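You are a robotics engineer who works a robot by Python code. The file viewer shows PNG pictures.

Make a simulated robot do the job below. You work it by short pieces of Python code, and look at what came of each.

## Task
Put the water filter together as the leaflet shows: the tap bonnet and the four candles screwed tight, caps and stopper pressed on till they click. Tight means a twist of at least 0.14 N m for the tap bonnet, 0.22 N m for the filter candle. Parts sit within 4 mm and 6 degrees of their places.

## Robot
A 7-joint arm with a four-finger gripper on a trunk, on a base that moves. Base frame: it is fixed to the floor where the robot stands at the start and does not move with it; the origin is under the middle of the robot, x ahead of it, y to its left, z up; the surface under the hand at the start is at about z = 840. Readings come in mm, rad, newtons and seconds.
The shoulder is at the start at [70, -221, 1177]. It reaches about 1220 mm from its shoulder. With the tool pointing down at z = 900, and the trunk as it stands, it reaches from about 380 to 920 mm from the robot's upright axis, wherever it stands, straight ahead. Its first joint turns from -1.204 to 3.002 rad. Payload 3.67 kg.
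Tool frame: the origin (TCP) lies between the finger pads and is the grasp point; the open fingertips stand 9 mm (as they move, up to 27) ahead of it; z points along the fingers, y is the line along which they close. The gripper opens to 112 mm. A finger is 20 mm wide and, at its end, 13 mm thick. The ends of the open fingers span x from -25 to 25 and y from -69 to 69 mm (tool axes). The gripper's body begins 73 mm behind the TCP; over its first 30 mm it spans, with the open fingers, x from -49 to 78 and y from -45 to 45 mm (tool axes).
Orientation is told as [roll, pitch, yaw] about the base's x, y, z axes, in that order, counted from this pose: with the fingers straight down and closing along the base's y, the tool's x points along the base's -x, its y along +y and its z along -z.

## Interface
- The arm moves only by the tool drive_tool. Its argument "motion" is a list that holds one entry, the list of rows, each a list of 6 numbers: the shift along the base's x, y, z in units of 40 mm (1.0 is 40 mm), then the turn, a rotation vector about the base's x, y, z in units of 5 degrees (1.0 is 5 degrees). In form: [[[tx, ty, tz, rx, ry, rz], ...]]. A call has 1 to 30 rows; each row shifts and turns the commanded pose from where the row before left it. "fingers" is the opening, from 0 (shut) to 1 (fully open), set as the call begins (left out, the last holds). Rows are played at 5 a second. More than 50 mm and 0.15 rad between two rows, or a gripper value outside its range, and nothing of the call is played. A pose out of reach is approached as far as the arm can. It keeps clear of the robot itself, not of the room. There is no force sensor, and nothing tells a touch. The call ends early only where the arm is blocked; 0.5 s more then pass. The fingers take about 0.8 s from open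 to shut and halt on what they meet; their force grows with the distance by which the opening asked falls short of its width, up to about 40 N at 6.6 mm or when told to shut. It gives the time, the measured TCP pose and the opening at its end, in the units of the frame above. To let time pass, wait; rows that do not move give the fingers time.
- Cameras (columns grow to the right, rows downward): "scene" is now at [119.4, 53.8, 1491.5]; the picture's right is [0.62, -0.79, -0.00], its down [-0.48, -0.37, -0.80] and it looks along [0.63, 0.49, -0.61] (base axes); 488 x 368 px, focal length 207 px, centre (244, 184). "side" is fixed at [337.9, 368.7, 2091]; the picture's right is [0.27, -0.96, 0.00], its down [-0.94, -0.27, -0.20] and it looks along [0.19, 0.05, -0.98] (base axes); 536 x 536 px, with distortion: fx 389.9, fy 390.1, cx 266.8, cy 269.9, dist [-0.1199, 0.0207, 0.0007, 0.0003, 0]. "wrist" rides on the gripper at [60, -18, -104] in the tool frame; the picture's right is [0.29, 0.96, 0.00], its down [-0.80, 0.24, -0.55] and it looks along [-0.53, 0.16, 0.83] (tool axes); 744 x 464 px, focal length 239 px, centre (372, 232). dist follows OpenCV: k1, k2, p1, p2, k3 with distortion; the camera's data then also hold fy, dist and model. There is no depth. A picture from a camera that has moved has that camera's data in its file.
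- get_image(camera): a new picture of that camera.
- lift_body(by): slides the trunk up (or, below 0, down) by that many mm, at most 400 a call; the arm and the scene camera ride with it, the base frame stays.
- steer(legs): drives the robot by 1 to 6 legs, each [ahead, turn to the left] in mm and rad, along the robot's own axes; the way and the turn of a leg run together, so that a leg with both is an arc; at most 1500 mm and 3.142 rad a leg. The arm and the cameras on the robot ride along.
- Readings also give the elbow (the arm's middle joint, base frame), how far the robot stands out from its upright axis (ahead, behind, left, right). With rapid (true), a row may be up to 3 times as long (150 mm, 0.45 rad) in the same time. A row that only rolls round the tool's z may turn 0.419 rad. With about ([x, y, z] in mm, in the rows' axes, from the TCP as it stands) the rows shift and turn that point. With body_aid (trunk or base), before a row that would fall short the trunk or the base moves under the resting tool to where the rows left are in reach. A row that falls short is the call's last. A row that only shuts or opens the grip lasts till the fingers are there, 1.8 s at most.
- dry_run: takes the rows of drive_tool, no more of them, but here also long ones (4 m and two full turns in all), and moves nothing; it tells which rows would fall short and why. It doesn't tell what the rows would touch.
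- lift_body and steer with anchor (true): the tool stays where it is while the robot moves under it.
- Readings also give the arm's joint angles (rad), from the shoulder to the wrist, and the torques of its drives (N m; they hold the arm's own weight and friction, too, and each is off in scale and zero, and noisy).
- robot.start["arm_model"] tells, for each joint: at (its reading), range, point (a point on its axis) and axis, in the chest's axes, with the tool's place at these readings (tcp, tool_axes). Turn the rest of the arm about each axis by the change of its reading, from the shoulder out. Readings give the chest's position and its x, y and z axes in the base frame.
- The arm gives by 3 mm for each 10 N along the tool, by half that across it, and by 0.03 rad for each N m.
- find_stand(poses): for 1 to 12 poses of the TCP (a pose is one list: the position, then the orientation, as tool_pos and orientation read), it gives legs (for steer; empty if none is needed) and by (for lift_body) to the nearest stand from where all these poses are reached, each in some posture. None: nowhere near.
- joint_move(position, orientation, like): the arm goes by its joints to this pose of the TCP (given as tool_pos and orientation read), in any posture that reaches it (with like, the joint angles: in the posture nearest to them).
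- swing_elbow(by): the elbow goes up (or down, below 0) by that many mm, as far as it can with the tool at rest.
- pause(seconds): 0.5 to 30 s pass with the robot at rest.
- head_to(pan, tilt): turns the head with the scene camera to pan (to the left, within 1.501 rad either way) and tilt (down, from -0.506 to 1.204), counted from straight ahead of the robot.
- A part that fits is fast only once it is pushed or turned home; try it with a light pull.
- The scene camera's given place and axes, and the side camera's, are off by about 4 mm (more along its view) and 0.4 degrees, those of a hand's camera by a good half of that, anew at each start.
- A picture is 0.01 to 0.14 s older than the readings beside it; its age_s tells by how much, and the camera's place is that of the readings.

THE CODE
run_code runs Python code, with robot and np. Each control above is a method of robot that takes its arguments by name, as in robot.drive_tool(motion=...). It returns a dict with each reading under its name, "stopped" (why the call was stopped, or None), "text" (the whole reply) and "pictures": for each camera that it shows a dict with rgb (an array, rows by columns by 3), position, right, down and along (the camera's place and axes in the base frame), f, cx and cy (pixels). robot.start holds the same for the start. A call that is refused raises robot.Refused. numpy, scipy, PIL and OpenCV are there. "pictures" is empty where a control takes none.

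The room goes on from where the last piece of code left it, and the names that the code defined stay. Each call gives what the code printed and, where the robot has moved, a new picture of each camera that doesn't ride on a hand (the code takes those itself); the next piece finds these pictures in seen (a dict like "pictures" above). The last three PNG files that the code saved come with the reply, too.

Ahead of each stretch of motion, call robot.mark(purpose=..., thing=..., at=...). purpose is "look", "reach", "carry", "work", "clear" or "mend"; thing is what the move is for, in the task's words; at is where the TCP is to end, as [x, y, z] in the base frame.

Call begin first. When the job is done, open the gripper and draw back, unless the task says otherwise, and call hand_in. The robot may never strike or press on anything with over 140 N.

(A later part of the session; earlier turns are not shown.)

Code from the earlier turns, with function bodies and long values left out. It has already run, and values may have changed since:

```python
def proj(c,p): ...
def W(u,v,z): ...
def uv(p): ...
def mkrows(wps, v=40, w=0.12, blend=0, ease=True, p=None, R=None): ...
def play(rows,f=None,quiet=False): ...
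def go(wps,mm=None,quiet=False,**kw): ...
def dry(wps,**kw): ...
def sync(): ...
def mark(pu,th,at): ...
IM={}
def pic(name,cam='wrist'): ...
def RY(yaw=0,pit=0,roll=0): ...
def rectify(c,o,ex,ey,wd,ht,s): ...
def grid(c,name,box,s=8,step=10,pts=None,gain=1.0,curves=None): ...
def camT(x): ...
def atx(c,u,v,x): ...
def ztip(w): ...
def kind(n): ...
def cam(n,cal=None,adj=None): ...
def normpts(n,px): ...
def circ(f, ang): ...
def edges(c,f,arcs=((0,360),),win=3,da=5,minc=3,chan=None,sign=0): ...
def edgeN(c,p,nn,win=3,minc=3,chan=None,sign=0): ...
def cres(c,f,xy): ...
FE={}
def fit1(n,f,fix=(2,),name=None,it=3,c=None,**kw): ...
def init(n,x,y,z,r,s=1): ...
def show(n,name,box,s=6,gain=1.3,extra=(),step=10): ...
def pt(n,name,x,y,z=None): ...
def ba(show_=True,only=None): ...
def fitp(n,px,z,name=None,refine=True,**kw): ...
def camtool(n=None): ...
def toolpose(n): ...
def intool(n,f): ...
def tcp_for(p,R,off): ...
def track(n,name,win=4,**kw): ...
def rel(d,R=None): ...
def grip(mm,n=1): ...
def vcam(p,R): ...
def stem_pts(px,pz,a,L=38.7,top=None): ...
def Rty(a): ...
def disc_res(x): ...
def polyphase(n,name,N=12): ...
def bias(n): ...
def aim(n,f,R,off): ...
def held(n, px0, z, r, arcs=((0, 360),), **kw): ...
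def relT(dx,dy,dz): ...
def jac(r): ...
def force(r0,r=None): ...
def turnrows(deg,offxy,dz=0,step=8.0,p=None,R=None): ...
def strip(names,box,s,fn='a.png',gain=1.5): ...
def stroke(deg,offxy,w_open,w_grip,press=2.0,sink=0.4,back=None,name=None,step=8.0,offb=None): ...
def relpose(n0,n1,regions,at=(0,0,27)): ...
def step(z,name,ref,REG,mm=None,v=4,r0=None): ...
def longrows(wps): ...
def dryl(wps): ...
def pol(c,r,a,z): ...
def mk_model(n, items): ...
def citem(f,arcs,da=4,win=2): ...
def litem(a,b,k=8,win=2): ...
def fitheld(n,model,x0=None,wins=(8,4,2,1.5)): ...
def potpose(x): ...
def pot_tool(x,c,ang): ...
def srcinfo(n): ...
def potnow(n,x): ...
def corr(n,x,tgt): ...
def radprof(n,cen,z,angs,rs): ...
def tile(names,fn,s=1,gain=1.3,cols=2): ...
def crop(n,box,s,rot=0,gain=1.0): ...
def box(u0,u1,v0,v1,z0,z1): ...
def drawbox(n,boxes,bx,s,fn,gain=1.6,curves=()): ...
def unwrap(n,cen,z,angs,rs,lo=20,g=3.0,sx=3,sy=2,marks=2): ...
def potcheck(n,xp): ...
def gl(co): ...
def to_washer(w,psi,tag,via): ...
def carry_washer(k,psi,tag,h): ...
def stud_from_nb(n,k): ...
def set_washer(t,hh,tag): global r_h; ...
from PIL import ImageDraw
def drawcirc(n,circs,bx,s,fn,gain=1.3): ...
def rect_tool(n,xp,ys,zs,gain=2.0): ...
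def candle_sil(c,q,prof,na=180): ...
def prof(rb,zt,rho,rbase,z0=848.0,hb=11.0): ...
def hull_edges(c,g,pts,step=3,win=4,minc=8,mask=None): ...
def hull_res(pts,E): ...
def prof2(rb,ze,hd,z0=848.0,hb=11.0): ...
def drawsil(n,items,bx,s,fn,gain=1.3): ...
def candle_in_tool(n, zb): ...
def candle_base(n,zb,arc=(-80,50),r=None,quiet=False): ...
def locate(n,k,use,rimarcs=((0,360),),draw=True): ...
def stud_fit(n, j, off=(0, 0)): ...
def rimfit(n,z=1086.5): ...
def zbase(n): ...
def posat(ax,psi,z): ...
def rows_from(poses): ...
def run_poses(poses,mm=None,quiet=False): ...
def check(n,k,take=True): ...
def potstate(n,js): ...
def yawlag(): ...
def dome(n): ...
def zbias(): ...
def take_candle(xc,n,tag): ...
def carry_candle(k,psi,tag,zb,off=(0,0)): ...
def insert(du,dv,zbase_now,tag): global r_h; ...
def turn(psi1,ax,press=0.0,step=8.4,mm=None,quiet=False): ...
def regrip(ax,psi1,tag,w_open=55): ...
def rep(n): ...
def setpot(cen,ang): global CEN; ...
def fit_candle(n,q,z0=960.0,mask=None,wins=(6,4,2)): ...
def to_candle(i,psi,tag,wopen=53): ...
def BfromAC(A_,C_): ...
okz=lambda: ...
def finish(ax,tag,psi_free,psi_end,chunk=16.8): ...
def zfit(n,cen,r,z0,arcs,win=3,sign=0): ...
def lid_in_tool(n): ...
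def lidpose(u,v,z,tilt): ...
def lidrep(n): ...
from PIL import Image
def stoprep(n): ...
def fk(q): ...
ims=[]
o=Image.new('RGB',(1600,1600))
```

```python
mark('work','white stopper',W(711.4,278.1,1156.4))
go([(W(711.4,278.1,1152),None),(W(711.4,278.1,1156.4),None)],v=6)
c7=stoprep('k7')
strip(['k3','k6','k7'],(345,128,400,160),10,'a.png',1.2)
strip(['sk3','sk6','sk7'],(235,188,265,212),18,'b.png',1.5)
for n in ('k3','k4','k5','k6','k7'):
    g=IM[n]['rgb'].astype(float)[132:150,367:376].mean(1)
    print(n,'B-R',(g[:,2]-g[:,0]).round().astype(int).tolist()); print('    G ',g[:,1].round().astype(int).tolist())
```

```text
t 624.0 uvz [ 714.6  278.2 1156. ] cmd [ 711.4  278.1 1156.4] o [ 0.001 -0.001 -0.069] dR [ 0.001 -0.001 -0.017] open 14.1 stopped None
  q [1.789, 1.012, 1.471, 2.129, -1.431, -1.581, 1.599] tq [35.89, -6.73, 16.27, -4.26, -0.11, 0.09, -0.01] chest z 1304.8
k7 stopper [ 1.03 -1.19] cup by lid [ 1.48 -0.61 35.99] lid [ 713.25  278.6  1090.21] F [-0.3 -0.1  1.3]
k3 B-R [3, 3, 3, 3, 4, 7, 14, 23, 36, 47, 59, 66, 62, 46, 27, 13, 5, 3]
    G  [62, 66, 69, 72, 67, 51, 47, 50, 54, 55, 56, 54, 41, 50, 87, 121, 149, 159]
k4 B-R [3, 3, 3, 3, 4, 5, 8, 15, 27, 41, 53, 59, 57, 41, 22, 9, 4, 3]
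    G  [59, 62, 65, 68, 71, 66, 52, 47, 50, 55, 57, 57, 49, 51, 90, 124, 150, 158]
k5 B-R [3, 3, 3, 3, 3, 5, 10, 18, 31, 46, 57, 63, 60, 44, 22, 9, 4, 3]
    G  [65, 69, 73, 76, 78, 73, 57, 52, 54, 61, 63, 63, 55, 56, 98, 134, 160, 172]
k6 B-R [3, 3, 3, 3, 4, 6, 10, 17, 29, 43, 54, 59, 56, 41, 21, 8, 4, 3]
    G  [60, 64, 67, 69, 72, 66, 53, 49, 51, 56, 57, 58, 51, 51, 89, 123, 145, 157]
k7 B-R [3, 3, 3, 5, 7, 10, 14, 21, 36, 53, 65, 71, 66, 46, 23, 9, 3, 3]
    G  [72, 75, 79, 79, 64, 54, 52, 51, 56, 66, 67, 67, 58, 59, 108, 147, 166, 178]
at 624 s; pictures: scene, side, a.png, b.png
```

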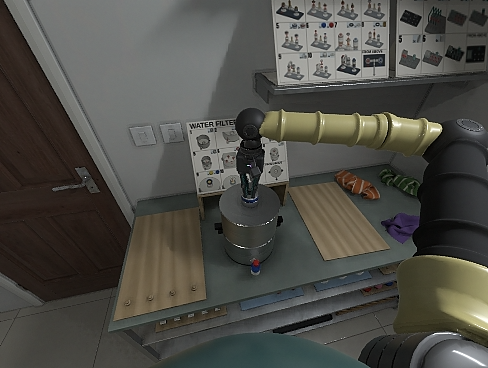

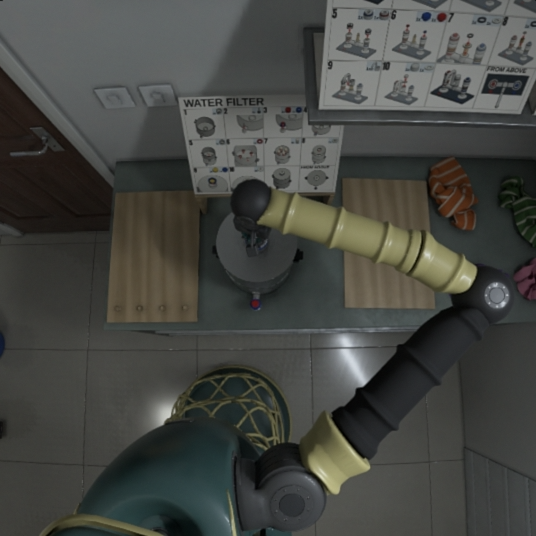

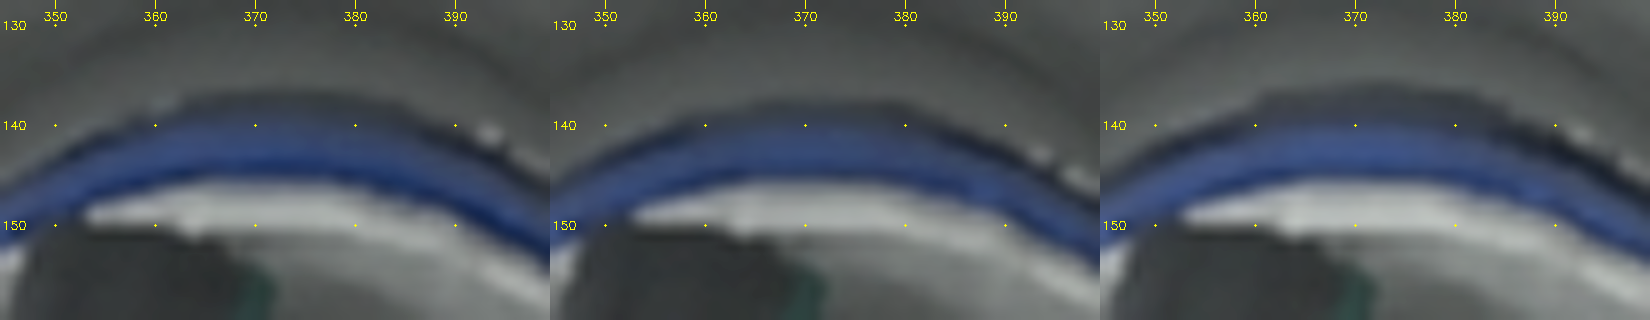

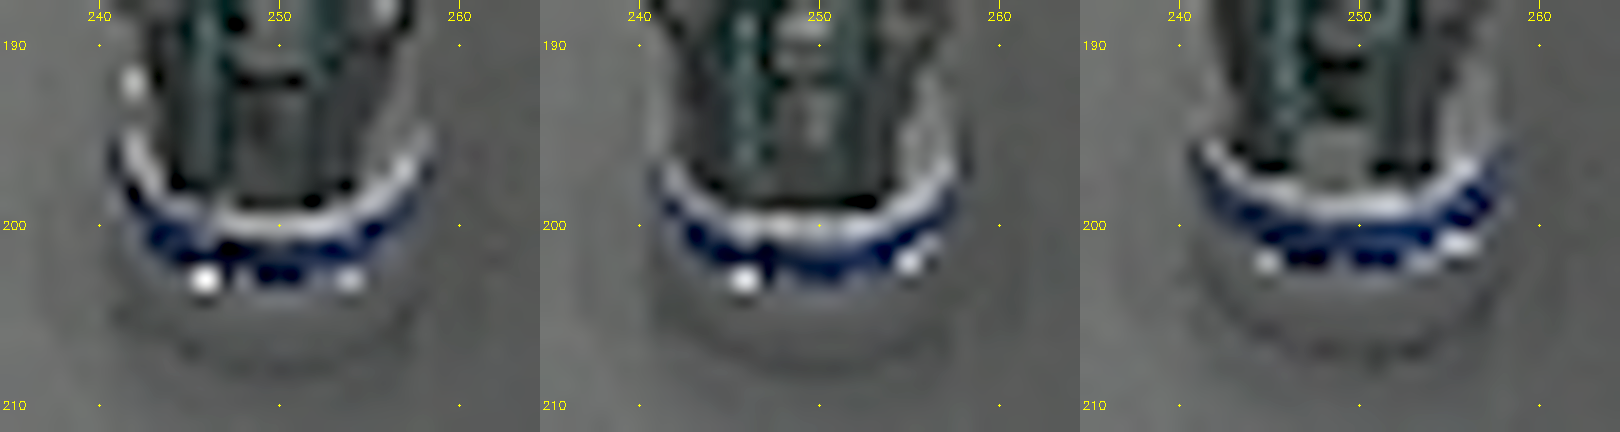

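```python
go([(W(711.4,278.1,1150.5),None)],v=4)
c8=stoprep('k8')
for n in ('k6','k7','k8'):
    g=IM[n]['rgb'].astype(float)[132:150,367:376].mean(1)
    print(n,'B-R',(g[:,2]-g[:,0]).round().astype(int).tolist()); print('    G ',g[:,1].round().astype(int).tolist())
```

```text
t 624.7 uvz [ 715.2  277.9 1154.1] cmd [ 711.4  278.1 1150.5] o [ 0.003 -0.007 -0.069] dR [ 0.003 -0.007 -0.017] open 14.1 stopped None
  q [1.787, 1.012, 1.464, 2.131, -1.44, -1.574, 1.6] tq [31.25, -6.2, 13.12, -2.02, 0.83, -0.31, -0.15] chest z 1305.0
k8 stopper [ 1.  -1.3] cup by lid [ 1.7  -0.9  32.45] lid [ 713.14  278.14 1091.12] F [4.2 0.4 7.3]
k6 B-R [3, 3, 3, 3, 4, 6, 10, 17, 29, 43, 54, 59, 56, 41, 21, 8, 4, 3]
    G  [60, 64, 67, 69, 72, 66, 53, 49, 51, 56, 57, 58, 51, 51, 89, 123, 145, 157]
k7 B-R [3, 3, 3, 5, 7, 10, 14, 21, 36, 53, 65, 71, 66, 46, 23, 9, 3, 3]
    G  [72, 75, 79, 79, 64, 54, 52, 51, 56, 66, 67, 67, 58, 59, 108, 147, 166, 178]
k8 B-R [3, 3, 2, 3, 4, 7, 12, 19, 33, 47, 59, 65, 62, 45, 23, 9, 4, 3]
    G  [68, 71, 75, 79, 78, 63, 53, 51, 54, 62, 63, 62, 55, 56, 99, 137, 161, 176]
at 625 s; pictures: scene, side
```

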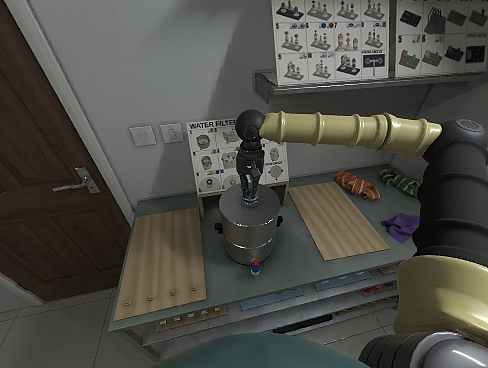

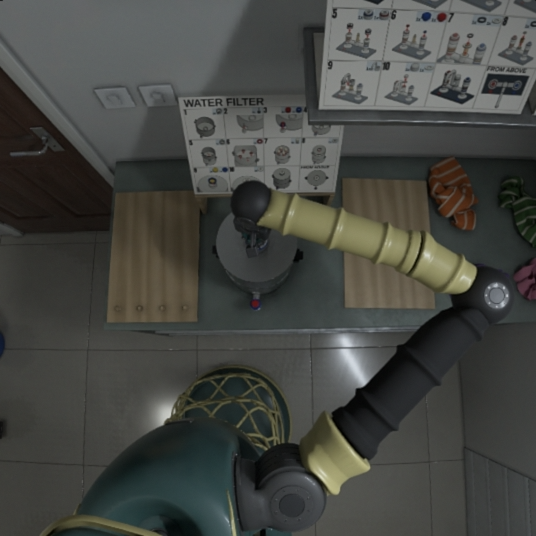

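```python
mark('clear','white stopper',W(670,150,1250))
go([rel((0,0,2.8))],mm=45,quiet=True)
go([(W(711.4,278.1,1200),None)],v=25,mm=90)
pic('k9')
fl=fit1('k9',[713,278.2,1090.6,107.9],fix=(3,),win=4)
fs=fit1('k9',[713,278.2,1125.7,28.87],fix=(3,),win=2)
print('stopper rel lid',(fs[:3]-fl[:3]).round(2))
drawcirc('k9',[(fs,(255,0,0))],(310,105,435,225),8,'a.png',1.2)
```

```text
t 627.0 uvz [ 713.8  279.2 1201.7] cmd [ 711.4  278.1 1200. ] o [ 0.005 -0.006 -0.067] dR [ 0.005 -0.006 -0.015] open 90.1 stopped None
  q [1.829, 1.007, 1.506, 2.117, -1.379, -1.625, 1.599] tq [36.9, -6.89, 17.03, -2.67, 0.07, 0.23, -0.19] chest z 1309.8
k9 None [ 713.84  278.84 1091.38  107.9 ] n 48 / 54 rms 0.26
k9 None [ 712.62  277.65 1126.51   28.87] n 72 / 72 rms 0.25
stopper rel lid [-1.21 -1.19 35.13]
at 627 s; pictures: scene, side, a.png
```

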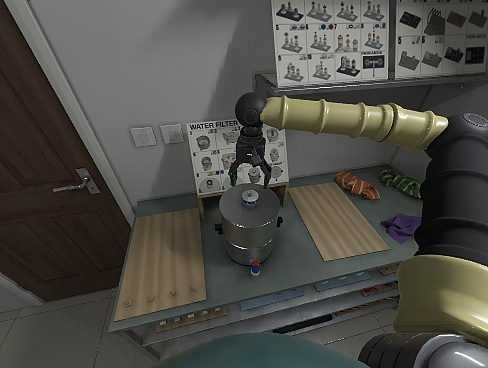

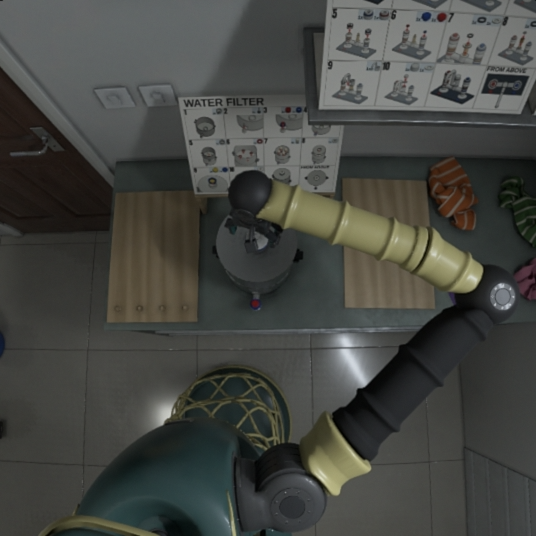

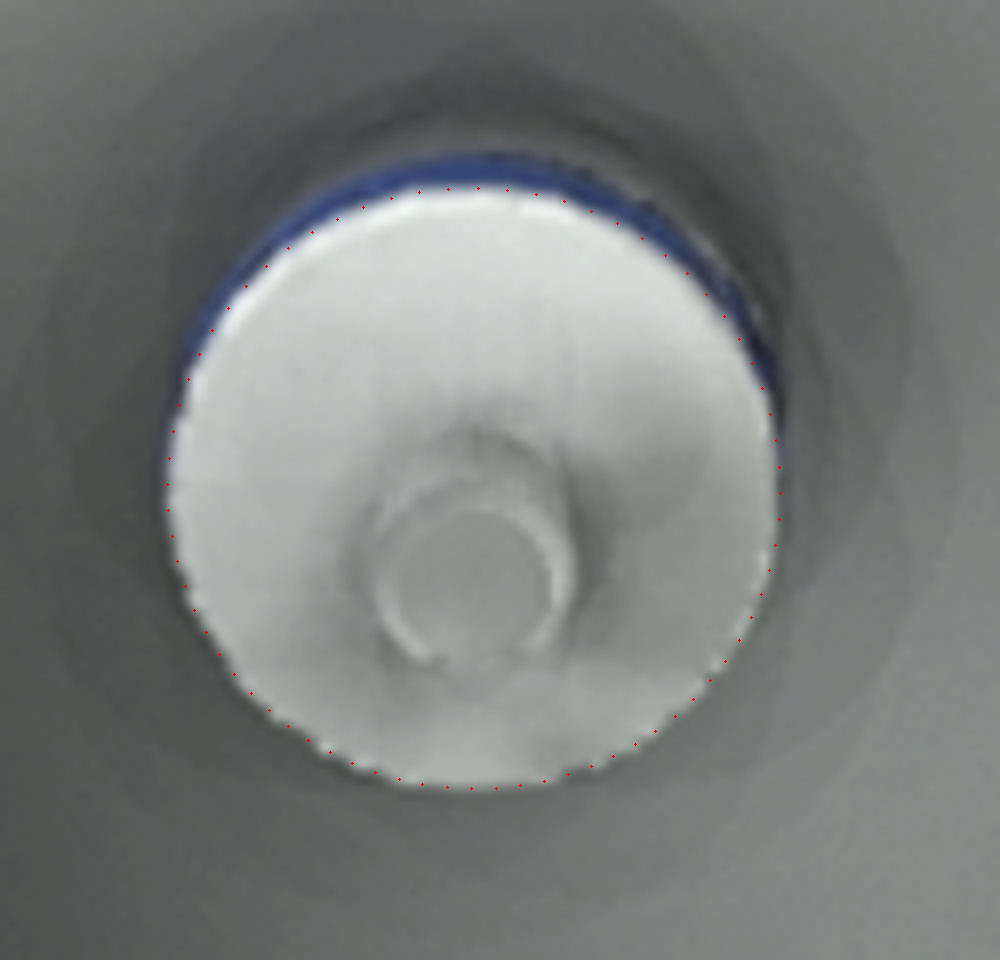

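```python
go([(W(705,255,1235),None),(W(670,90,1245),None)],mm=112,blend=30)
pic('z0'); pic('sz0','scene'); pic('dz0','side')
crop('z0',(0,0,744,464),2,0,1.4).save('a.png')
crop('sz0',(180,110,300,285),8,0,1.6).save('b.png')
crop('dz0',(170,85,355,325),5,0,1.8).save('c.png')
```

```text
t 629.0 uvz [ 674.4   91.1 1245.2] cmd [ 670.   90. 1245.] o [ 0.007 -0.005 -0.068] dR [ 0.007 -0.005 -0.016] open 112.1 stopped None
  q [1.95, 1.367, 1.508, 2.154, -1.339, -1.775, 1.295] tq [24.29, -14.87, 15.63, -3.64, -0.05, 0.14, -0.09] chest z 1308.0
at 629 s; pictures: scene, side, a.png, b.png, c.png
```

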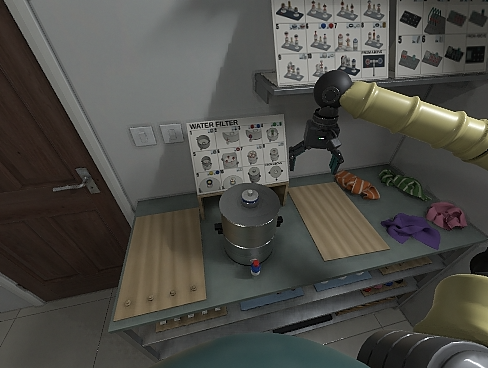

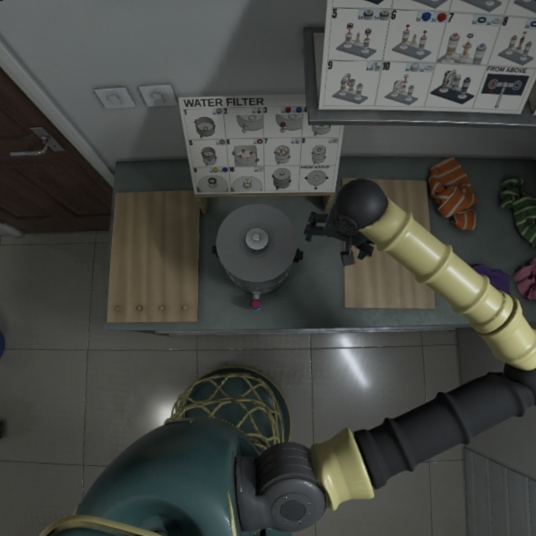

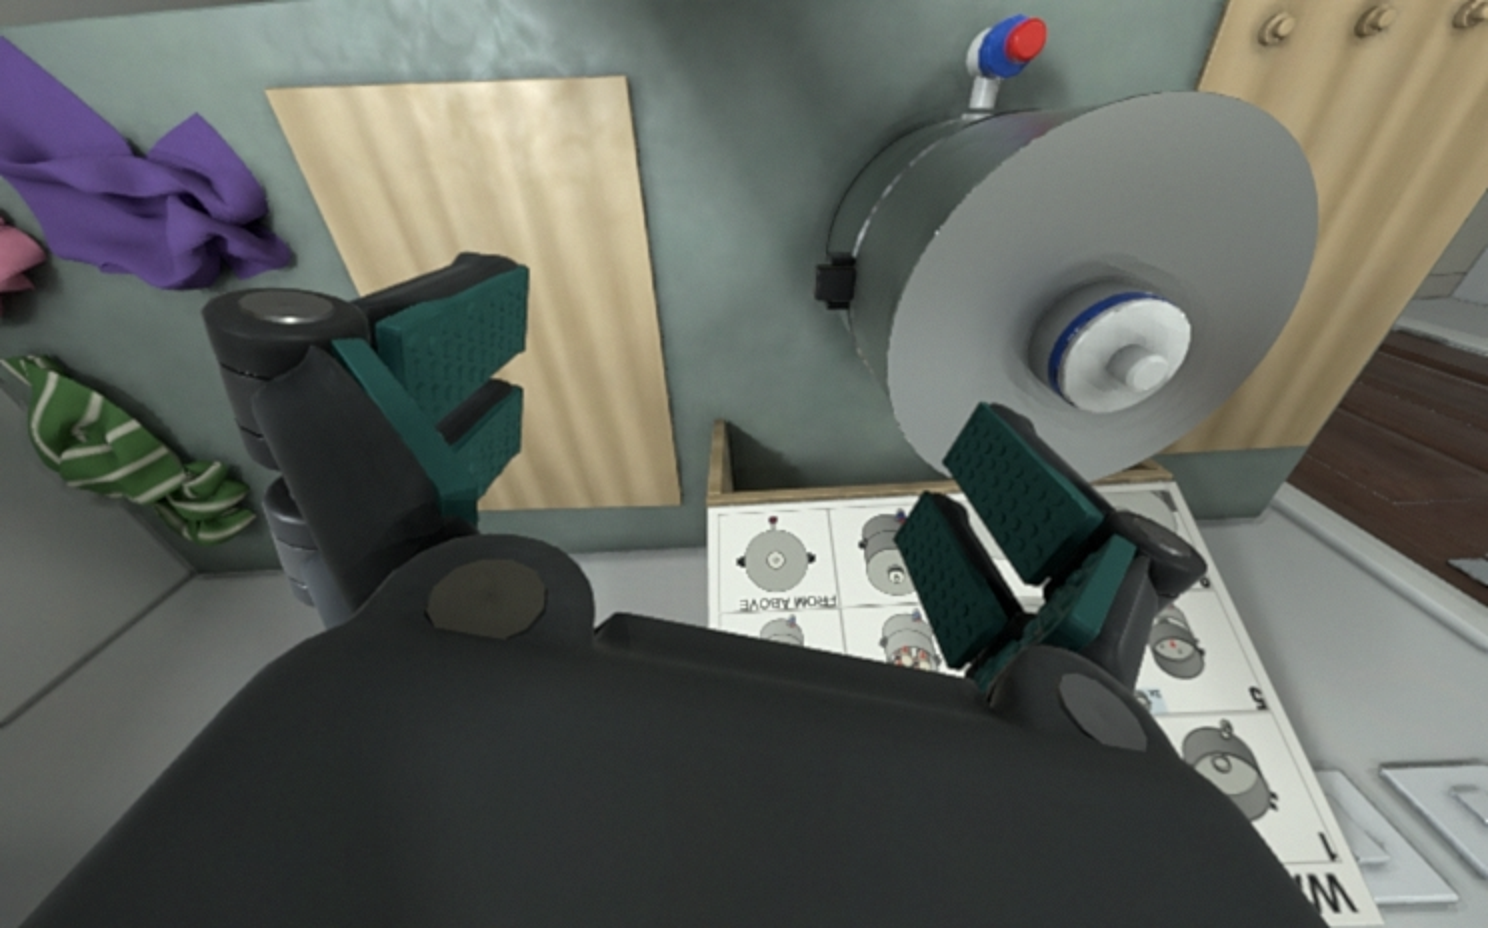

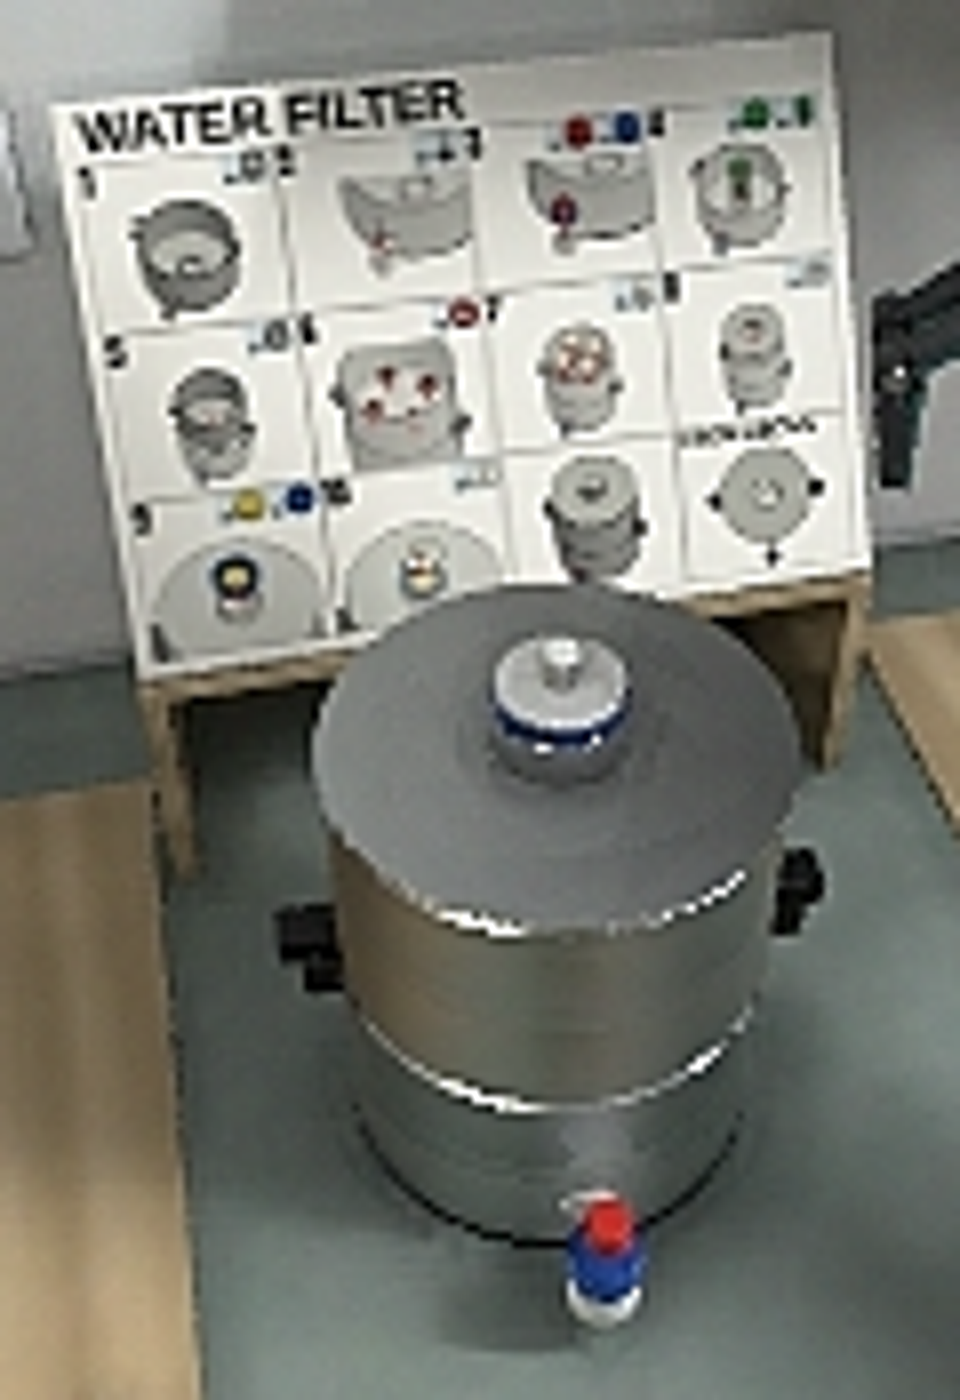

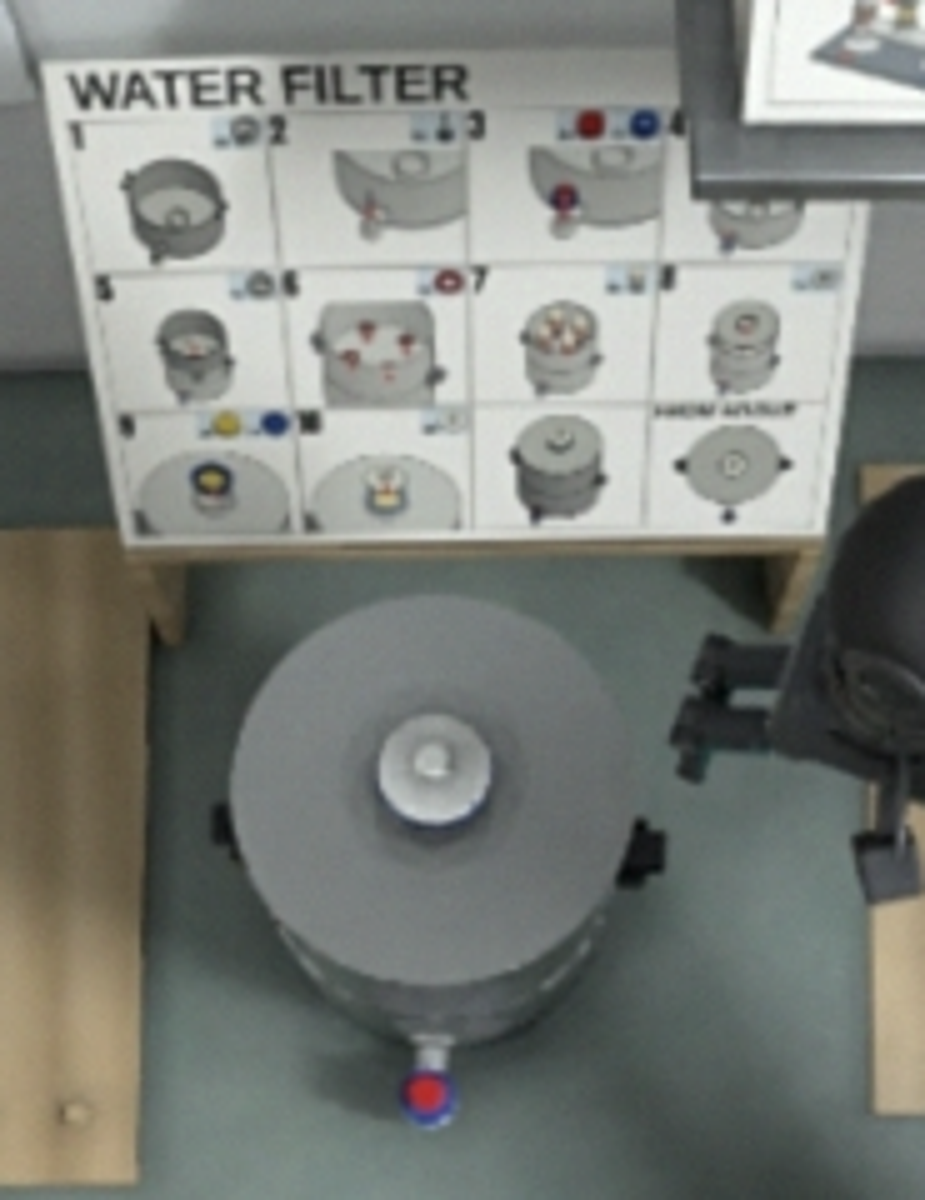

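```python
crop('z0',(400,0,620,220),6,0,1.5).save('a.png')
fl=fit1('z0',[713.5,278.5,1090.8,107.9],fix=(3,),win=4)
fs=fit1('z0',[712.6,277.6,1126,28.87],fix=(3,),win=3); print((fs[:3]-fl[:3]).round(1))
```

```text
z0 None [ 713.92  278.27 1090.37  107.9 ] n 61 / 66 rms 0.24
z0 None [ 713.45  277.61 1124.3    28.87] n 58 / 66 rms 0.27
[-0.5 -0.7 33.9]
at 629 s; pictures: a.png
```

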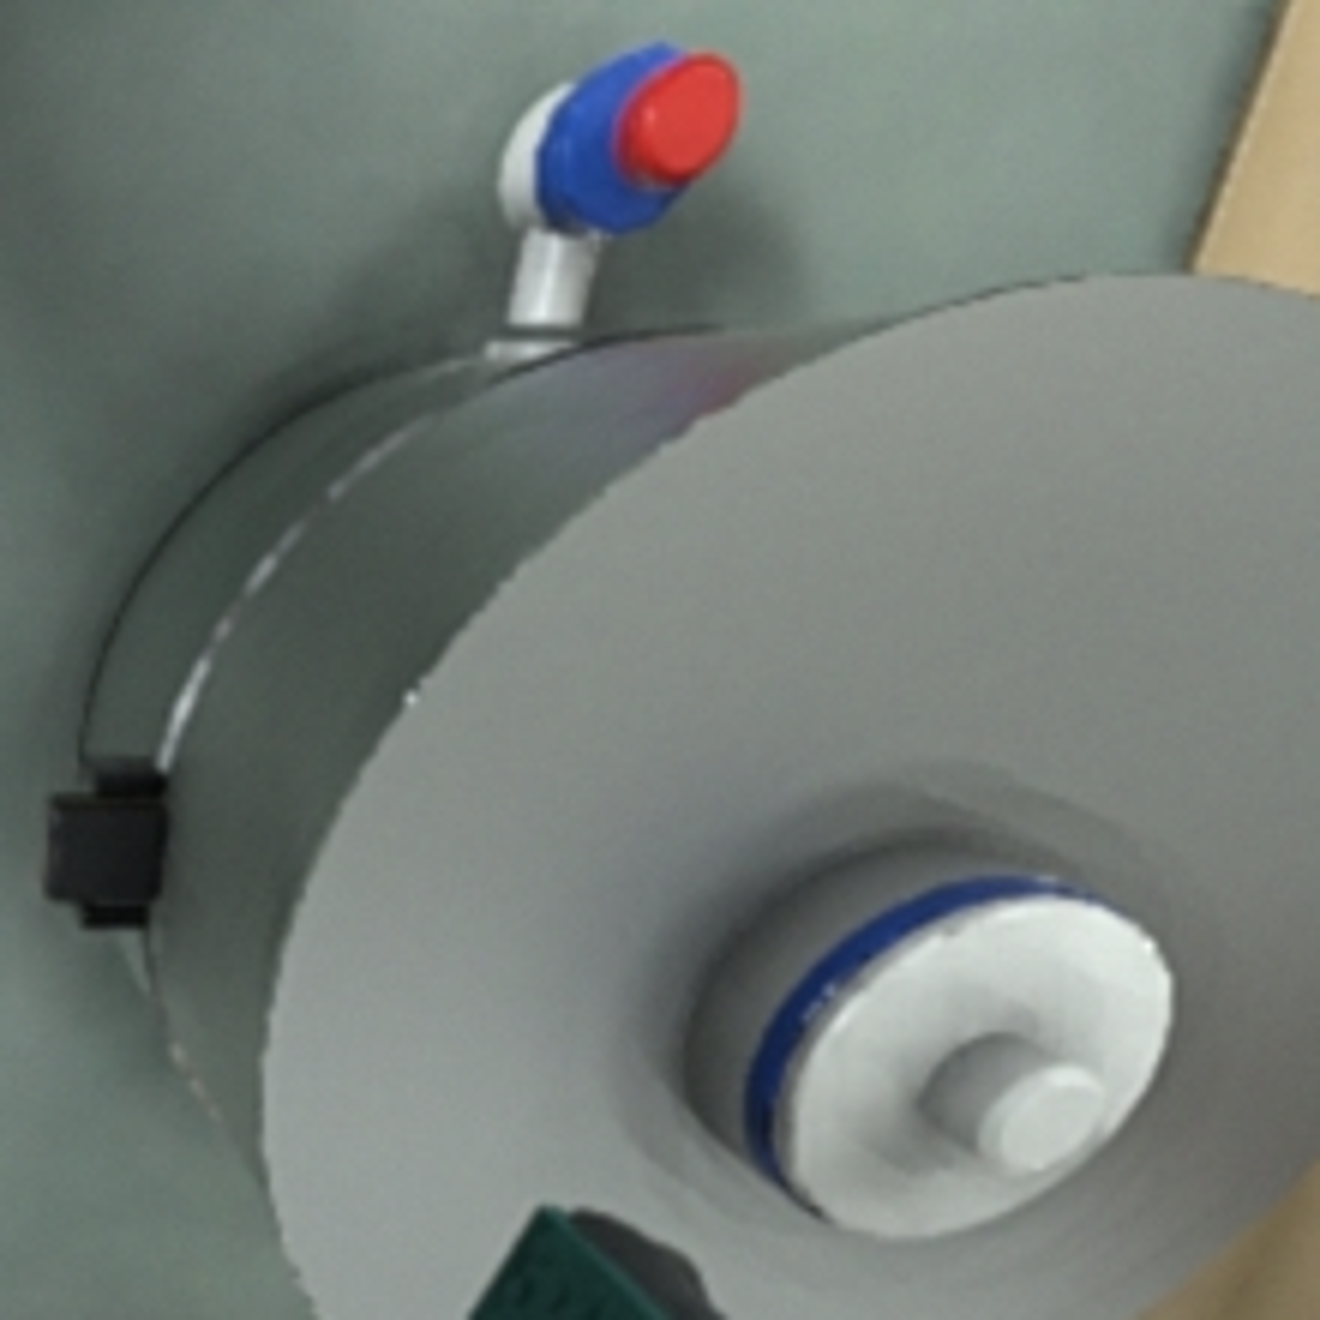

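Request:
hand_in()

```text
Handed in.
```

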